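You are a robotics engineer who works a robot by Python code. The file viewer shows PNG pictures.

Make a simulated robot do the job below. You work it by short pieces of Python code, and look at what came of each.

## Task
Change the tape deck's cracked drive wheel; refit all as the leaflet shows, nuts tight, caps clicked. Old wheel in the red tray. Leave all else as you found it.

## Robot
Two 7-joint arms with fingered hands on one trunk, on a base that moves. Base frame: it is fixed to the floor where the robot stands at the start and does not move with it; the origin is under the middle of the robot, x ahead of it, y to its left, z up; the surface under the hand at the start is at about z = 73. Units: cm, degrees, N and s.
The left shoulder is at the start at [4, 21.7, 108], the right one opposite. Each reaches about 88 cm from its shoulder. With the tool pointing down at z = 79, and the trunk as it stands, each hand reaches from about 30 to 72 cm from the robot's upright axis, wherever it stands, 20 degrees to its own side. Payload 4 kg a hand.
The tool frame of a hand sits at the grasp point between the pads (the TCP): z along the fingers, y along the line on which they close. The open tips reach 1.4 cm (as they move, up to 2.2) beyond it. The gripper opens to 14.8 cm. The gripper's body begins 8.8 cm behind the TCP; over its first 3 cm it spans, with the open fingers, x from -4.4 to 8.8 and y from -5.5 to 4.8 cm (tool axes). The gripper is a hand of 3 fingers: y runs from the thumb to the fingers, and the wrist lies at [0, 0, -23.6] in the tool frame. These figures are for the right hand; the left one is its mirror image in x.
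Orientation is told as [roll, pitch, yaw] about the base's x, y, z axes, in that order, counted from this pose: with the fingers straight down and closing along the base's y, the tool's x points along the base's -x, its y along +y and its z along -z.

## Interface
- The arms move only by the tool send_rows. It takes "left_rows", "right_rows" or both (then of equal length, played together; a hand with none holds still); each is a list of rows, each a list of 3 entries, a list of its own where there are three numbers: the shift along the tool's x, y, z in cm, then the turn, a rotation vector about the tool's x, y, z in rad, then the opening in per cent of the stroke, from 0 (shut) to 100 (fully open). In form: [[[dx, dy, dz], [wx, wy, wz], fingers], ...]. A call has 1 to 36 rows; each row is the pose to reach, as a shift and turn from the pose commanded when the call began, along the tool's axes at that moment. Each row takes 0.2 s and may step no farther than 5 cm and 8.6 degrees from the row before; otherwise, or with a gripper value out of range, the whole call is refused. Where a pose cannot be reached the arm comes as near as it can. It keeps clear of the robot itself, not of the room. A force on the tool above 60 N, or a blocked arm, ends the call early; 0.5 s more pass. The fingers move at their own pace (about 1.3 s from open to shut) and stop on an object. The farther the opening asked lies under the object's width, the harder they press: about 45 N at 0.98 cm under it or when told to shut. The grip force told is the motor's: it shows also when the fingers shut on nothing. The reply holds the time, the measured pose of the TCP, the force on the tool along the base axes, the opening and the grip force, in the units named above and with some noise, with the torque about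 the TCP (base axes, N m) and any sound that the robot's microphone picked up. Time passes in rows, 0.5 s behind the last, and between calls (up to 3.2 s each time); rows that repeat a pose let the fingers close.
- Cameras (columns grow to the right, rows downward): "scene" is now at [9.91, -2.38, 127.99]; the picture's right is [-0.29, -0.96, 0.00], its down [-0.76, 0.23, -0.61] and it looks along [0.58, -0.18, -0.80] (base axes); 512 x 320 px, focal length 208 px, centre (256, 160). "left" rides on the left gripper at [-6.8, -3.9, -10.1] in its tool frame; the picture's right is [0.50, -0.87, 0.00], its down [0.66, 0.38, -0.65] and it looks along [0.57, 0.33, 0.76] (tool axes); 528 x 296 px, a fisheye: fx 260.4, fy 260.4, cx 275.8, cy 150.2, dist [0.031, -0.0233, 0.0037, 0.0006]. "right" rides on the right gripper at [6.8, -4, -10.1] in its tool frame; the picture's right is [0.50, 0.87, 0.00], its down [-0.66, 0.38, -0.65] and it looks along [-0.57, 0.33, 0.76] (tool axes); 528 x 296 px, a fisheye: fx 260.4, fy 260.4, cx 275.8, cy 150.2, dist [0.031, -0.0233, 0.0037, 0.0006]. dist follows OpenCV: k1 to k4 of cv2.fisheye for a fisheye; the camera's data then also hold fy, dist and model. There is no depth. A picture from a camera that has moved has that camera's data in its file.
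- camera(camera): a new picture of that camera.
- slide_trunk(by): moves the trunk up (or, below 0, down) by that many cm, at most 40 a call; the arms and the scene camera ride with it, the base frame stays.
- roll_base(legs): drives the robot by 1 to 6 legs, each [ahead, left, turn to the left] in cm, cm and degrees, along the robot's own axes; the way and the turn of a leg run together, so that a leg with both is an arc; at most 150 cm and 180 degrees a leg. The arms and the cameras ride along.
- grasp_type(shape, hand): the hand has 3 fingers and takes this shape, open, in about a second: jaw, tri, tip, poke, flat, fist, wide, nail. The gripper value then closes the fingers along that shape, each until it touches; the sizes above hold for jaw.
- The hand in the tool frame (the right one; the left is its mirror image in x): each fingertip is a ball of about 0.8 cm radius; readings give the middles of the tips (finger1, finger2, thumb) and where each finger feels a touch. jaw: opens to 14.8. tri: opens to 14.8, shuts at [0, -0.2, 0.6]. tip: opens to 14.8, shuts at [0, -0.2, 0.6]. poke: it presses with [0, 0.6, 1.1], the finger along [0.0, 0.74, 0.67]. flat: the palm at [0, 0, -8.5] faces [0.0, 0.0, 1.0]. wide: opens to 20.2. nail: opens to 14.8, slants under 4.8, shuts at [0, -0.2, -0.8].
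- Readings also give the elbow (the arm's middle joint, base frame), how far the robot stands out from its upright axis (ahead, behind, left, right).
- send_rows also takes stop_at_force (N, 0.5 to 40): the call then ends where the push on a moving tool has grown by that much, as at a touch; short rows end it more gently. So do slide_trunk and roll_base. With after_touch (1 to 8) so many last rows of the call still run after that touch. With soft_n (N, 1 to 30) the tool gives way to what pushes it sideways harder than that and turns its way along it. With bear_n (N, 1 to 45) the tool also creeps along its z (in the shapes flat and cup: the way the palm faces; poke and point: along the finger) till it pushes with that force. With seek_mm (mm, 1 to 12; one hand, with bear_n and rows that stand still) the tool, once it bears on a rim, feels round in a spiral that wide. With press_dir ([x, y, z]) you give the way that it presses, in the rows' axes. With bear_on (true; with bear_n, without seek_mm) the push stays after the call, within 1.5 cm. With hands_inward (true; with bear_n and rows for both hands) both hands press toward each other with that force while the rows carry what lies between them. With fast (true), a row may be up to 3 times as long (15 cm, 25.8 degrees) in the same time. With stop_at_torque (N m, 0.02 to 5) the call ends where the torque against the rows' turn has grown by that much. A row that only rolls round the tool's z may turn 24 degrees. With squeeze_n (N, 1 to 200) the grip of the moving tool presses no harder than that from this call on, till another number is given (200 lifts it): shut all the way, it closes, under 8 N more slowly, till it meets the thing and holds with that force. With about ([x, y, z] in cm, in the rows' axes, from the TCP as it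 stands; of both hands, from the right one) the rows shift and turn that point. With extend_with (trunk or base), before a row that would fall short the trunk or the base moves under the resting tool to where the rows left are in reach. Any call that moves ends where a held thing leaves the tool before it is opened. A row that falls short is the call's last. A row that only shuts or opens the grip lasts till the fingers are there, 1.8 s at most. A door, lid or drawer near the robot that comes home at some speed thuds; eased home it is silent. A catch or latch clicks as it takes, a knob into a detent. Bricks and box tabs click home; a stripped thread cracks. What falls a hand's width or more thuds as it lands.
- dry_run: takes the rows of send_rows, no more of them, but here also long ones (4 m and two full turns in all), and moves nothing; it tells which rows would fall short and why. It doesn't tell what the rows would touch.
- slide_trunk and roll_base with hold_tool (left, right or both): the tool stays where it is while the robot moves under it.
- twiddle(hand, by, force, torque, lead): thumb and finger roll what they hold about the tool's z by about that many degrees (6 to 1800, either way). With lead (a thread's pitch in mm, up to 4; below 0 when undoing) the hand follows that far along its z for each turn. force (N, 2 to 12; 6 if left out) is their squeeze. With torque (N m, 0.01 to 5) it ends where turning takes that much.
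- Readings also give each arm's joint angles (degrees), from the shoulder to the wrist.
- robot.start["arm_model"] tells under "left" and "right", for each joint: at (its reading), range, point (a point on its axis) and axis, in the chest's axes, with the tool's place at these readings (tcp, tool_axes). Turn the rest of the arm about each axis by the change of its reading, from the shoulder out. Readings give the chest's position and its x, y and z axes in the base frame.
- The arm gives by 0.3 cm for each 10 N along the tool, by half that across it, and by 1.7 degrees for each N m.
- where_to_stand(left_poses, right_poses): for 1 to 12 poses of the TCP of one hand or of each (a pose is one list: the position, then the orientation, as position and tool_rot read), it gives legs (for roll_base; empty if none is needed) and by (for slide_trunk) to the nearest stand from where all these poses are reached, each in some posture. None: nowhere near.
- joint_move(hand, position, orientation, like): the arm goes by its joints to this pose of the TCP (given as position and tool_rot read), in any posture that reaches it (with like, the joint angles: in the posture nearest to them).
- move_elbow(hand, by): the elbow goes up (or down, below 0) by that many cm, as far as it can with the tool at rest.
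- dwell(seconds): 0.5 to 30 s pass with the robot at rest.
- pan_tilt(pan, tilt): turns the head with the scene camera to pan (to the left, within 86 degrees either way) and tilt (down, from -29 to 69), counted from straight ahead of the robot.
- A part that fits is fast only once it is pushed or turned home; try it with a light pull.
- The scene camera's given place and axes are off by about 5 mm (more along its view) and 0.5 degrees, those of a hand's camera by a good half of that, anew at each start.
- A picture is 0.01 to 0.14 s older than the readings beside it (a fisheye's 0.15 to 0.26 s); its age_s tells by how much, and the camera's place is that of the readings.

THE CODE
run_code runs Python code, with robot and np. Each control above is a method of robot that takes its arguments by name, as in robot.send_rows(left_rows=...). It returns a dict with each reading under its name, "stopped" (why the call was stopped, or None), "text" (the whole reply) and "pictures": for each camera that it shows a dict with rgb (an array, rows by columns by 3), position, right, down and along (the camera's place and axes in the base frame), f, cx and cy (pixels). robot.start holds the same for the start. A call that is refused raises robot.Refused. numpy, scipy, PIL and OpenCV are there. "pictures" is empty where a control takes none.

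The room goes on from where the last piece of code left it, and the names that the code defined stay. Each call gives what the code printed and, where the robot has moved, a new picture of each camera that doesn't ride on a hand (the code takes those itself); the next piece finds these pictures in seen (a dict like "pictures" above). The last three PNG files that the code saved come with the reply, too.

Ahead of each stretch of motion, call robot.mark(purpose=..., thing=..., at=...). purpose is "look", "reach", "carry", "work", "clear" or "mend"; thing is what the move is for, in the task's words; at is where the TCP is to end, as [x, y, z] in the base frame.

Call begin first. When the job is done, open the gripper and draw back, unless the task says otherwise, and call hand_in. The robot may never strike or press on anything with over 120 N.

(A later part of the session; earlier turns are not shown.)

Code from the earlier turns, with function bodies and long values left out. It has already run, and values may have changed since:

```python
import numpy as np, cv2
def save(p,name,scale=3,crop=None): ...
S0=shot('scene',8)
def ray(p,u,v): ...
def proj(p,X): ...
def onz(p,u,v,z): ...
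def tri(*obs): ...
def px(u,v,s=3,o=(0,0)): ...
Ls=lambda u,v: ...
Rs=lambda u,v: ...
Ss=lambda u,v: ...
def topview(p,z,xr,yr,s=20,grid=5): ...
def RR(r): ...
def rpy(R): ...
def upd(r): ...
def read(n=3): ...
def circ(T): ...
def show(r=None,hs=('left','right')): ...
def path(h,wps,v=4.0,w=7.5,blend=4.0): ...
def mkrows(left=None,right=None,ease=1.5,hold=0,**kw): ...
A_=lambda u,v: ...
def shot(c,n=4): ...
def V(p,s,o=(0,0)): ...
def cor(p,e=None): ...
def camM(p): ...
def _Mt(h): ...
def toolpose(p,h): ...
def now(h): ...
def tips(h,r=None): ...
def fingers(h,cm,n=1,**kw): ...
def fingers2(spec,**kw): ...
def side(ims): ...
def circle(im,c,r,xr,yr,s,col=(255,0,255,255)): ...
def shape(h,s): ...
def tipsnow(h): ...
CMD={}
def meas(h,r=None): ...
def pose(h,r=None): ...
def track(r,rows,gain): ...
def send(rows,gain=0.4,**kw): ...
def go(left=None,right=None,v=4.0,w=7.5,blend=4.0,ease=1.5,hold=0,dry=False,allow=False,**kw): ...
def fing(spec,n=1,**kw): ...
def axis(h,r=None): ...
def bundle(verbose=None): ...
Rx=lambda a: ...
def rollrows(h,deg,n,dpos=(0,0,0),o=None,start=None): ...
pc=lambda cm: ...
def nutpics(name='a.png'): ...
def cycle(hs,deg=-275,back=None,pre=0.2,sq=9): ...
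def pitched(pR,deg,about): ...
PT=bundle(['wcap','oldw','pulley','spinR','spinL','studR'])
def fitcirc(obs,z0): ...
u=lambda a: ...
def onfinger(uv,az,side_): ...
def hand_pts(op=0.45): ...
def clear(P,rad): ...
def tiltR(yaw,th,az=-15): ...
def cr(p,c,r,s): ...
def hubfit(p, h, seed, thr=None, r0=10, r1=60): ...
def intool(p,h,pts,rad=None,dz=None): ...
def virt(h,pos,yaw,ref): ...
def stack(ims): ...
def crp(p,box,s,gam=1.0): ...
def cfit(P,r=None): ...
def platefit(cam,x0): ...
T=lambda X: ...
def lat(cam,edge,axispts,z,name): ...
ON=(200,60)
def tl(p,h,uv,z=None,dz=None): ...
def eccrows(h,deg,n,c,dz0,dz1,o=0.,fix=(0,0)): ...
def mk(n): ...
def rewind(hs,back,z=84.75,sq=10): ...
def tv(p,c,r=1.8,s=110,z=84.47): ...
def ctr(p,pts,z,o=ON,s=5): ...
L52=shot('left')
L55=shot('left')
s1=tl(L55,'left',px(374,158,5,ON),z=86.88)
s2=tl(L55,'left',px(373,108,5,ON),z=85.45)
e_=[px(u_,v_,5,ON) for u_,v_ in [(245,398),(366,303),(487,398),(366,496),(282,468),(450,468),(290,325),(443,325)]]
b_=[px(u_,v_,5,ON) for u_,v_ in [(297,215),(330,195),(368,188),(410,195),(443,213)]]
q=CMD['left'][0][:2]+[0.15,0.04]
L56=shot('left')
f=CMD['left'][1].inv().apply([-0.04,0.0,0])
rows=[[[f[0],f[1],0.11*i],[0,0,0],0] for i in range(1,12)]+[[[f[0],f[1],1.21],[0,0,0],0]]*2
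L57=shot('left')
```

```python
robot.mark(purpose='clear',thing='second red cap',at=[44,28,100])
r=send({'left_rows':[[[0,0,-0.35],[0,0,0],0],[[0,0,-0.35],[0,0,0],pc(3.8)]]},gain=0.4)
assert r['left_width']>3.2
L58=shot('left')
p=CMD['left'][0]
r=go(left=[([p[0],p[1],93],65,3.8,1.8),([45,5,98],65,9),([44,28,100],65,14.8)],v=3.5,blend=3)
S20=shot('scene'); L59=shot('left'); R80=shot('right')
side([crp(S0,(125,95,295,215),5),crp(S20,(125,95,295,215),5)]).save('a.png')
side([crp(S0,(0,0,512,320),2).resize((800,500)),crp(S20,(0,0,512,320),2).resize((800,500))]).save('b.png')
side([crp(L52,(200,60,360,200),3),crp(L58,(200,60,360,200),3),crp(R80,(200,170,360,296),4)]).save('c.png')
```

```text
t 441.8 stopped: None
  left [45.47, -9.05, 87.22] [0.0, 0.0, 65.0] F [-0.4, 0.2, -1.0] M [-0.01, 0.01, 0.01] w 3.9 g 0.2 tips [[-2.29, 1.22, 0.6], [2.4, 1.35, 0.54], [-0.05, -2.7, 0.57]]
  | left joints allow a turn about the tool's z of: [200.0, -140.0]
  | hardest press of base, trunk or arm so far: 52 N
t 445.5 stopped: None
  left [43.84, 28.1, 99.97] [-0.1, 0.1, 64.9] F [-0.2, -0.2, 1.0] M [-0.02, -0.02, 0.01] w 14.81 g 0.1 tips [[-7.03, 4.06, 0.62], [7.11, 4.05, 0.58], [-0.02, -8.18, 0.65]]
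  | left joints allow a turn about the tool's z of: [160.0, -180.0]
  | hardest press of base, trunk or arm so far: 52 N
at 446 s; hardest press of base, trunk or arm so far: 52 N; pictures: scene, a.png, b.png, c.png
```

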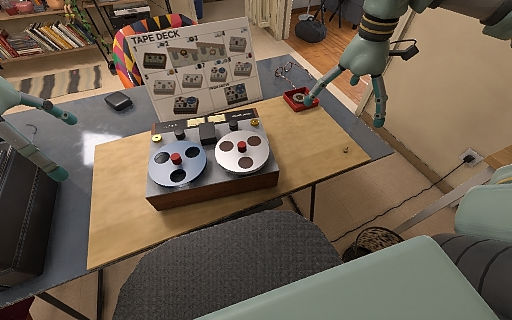

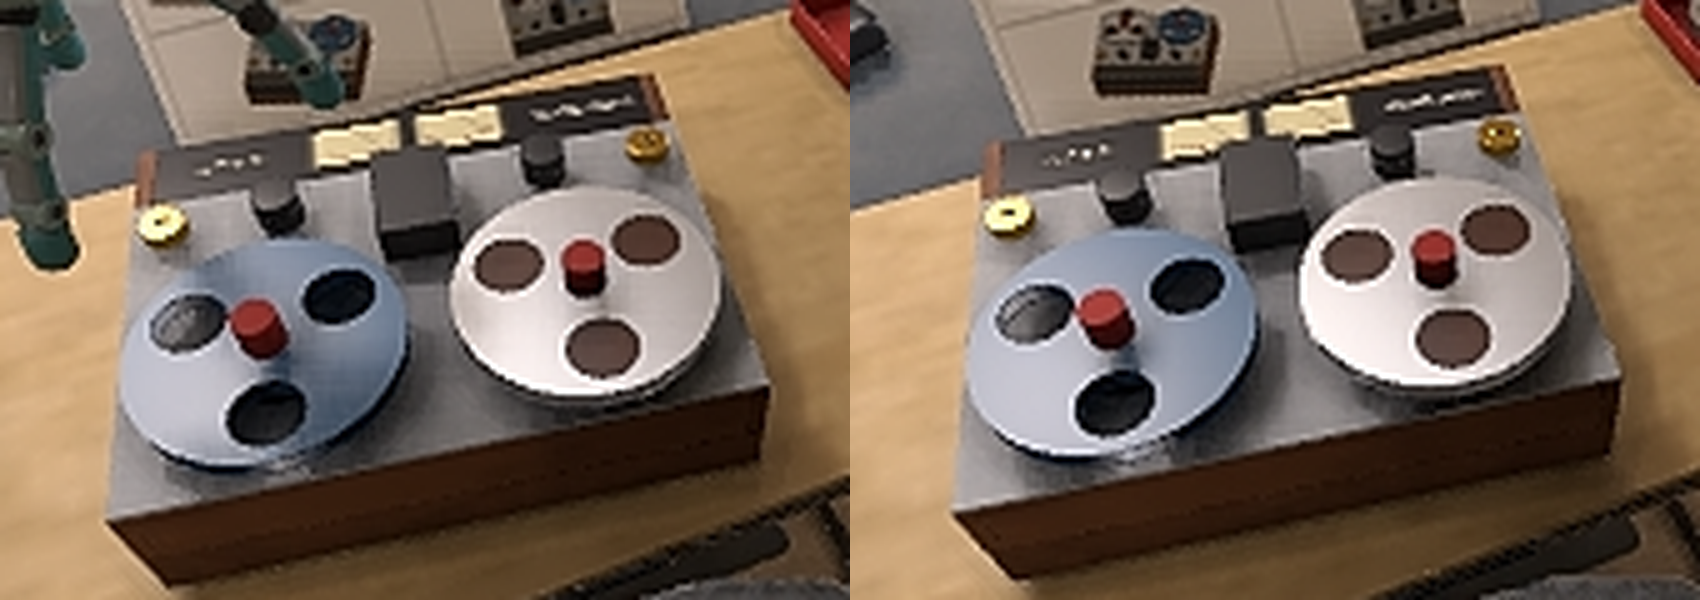

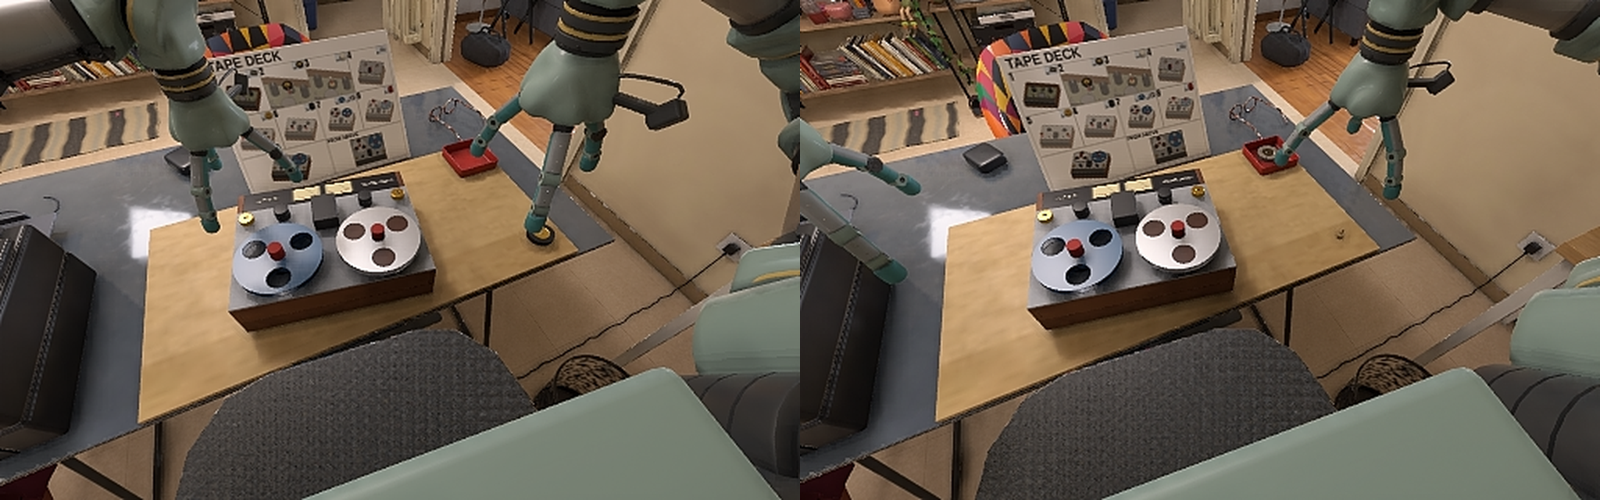

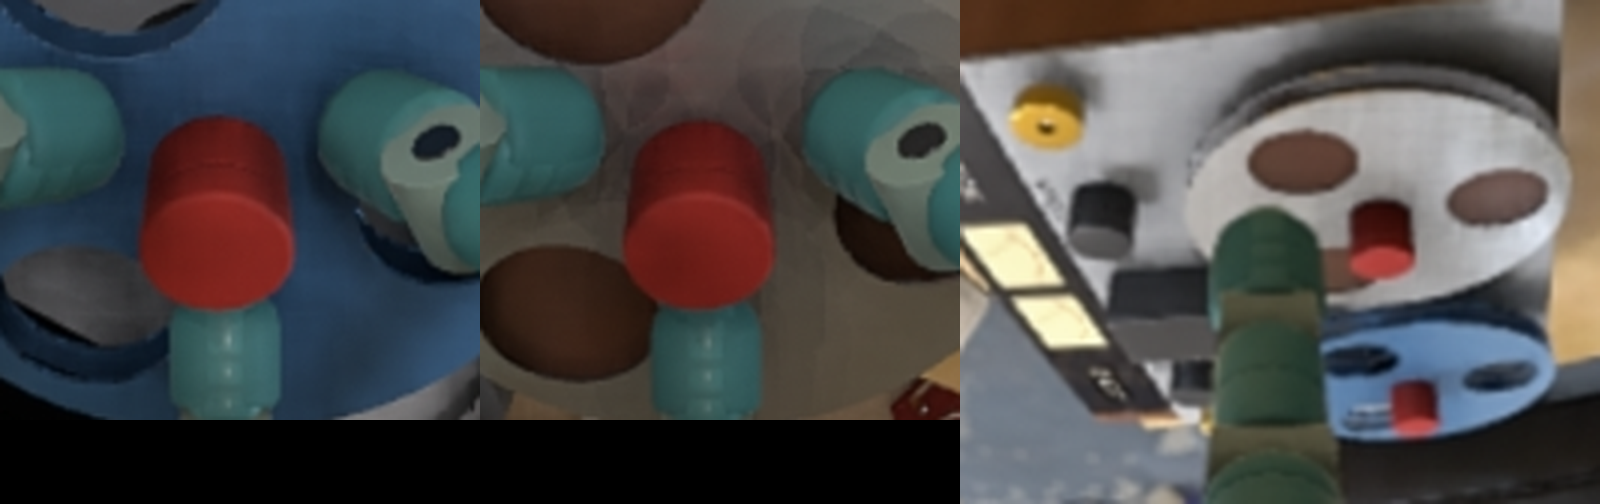

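```python
OR=(200,170)
for k,(a_,b_) in {'capR':((422,262),(584,247)),'capL':((455,425),(253,306)),'knobR':((142,240),(541,143)),'nutR':((86,127),(648,131))}.items():
    print(k,tri((cor(R80),)+px(*a_,4,OR),(cor(S20),)+px(*b_,5,(125,95))),'start',PT[k].round(2))
for nm,p,e in (('L',L52,[(233,415),(362,322),(491,415),(362,518),(272,488),(452,488)]),):
    print(nm,ctr(p,e,87.6).round(2))
print('R',ctr(L58,[(143,245),(219,191),(295,245),(219,310),(165,291),(273,291)],87.6,s=3).round(2))
save(L59,'a.png',3); save(S20,'b.png',12,(265,55,365,165))
```

```text
capR (array([45.46, -9.17, 87.51]), [0.05, 0.05]) start [45.31 -9.14 87.61]
capL (array([46.6 ,  7.71, 87.54]), [0.02, 0.02]) start [46.4   7.82 87.6 ]
knobR (array([56.57, -9.27, 85.  ]), [0.04, 0.04]) start [56.51 -9.39 85.22]
nutR (array([ 56.22, -15.96,  84.37]), [0.01, 0.01]) start [ 56.1  -16.    84.44]
L [46.5   7.89  1.17]
R [45.32 -9.18  1.2 ]
at 446 s; hardest press of base, trunk or arm so far: 52 N; pictures: a.png, b.png
```

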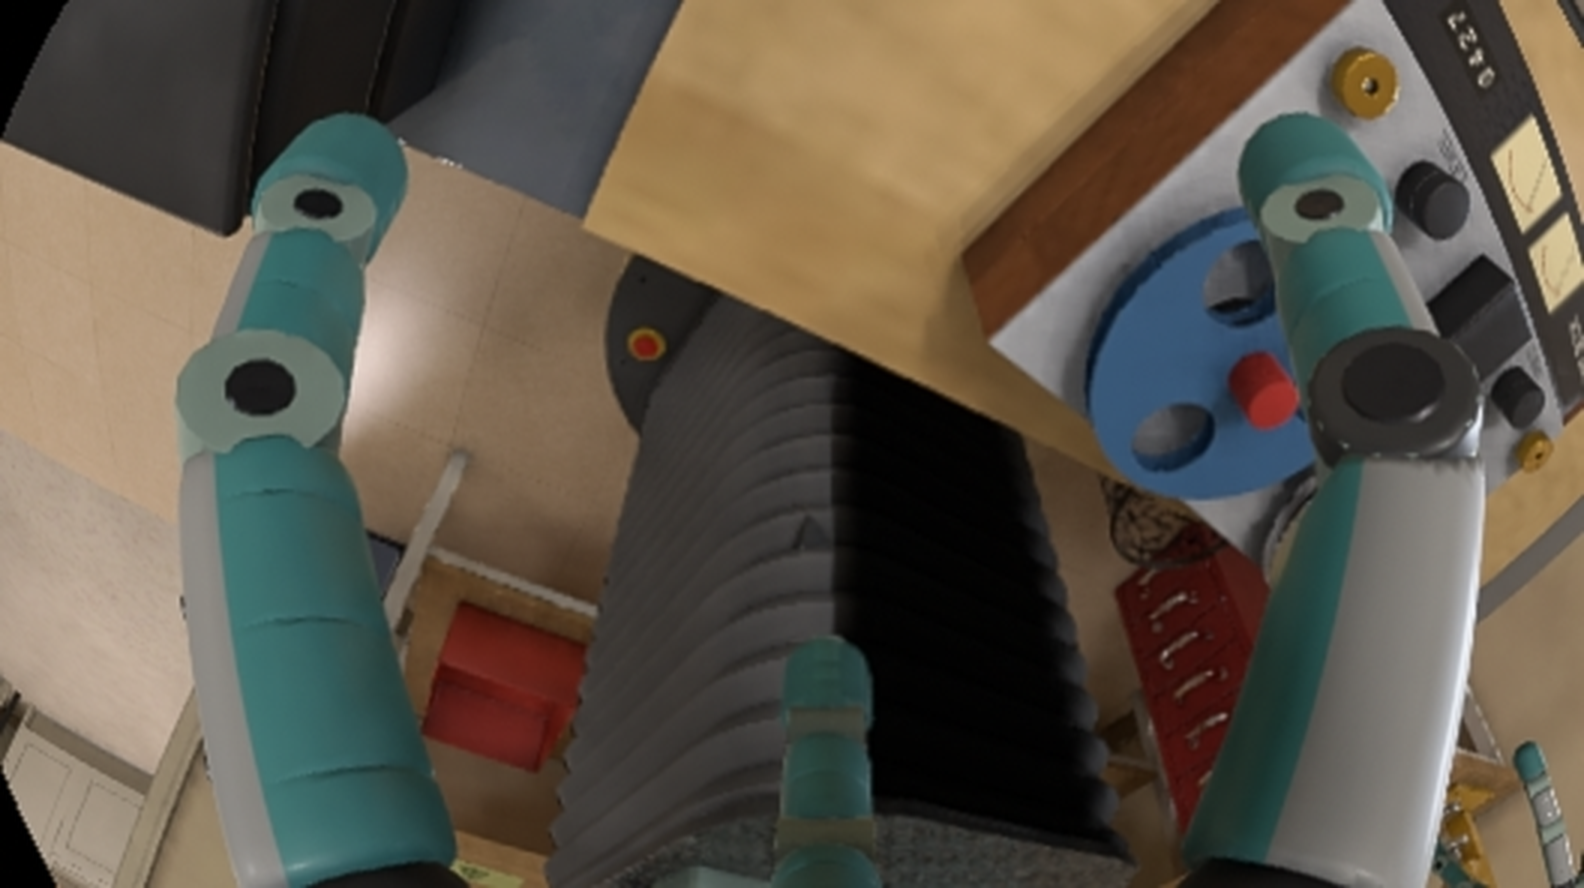

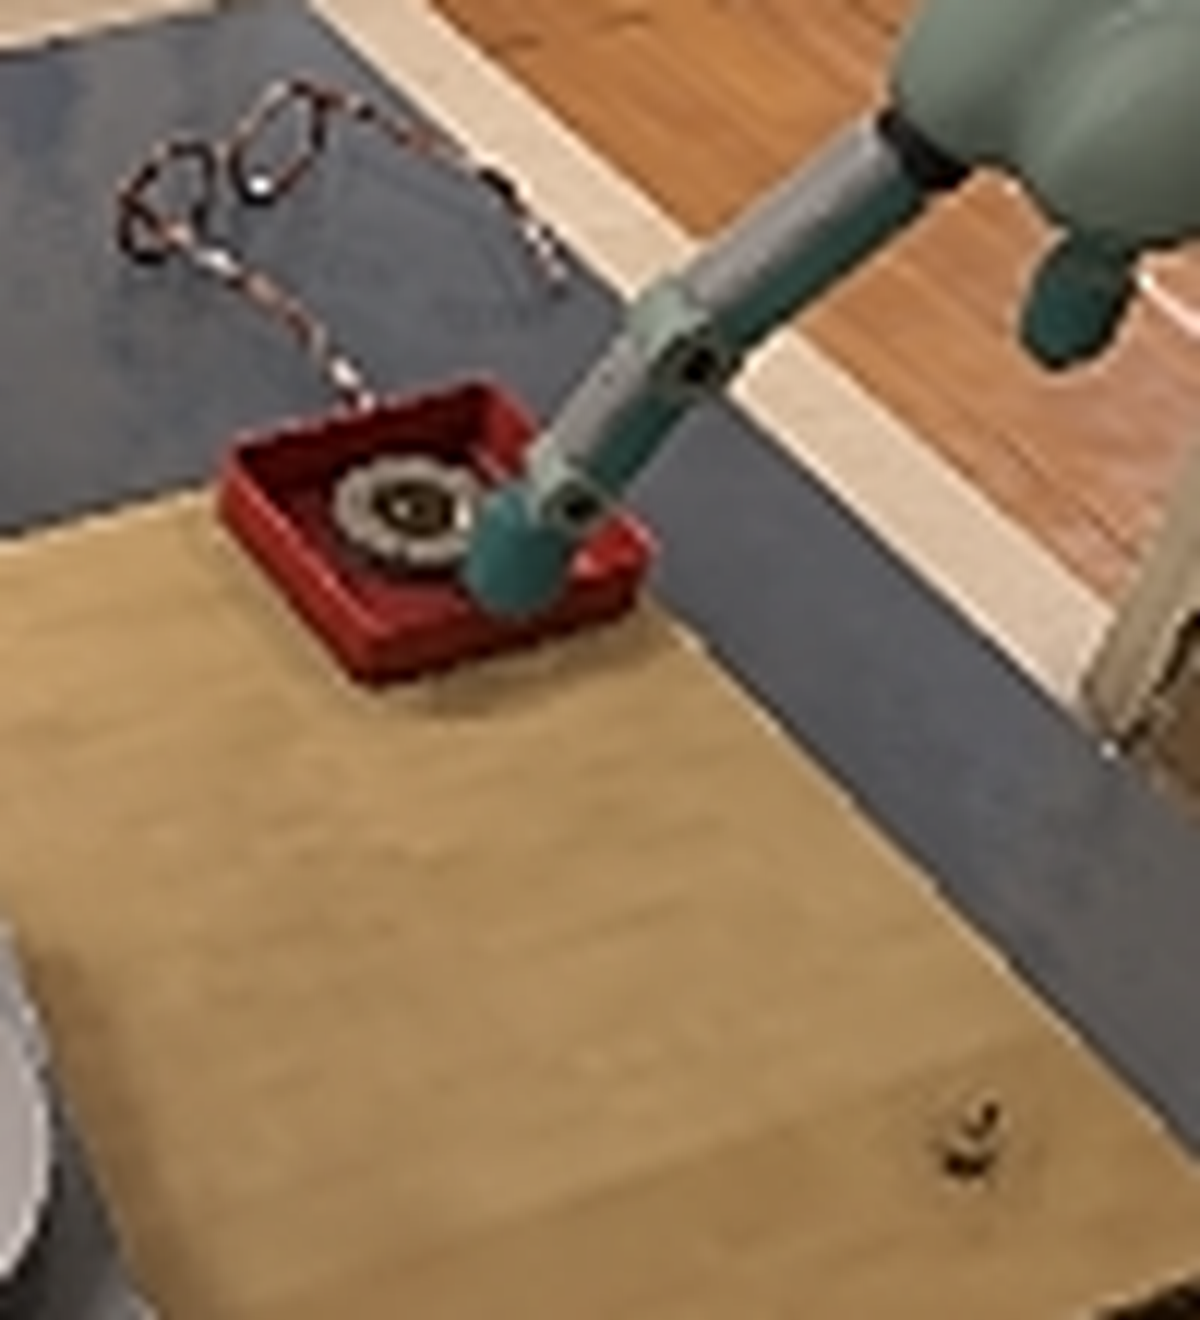

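Request:
hand_in()

```text
Handed in.
```

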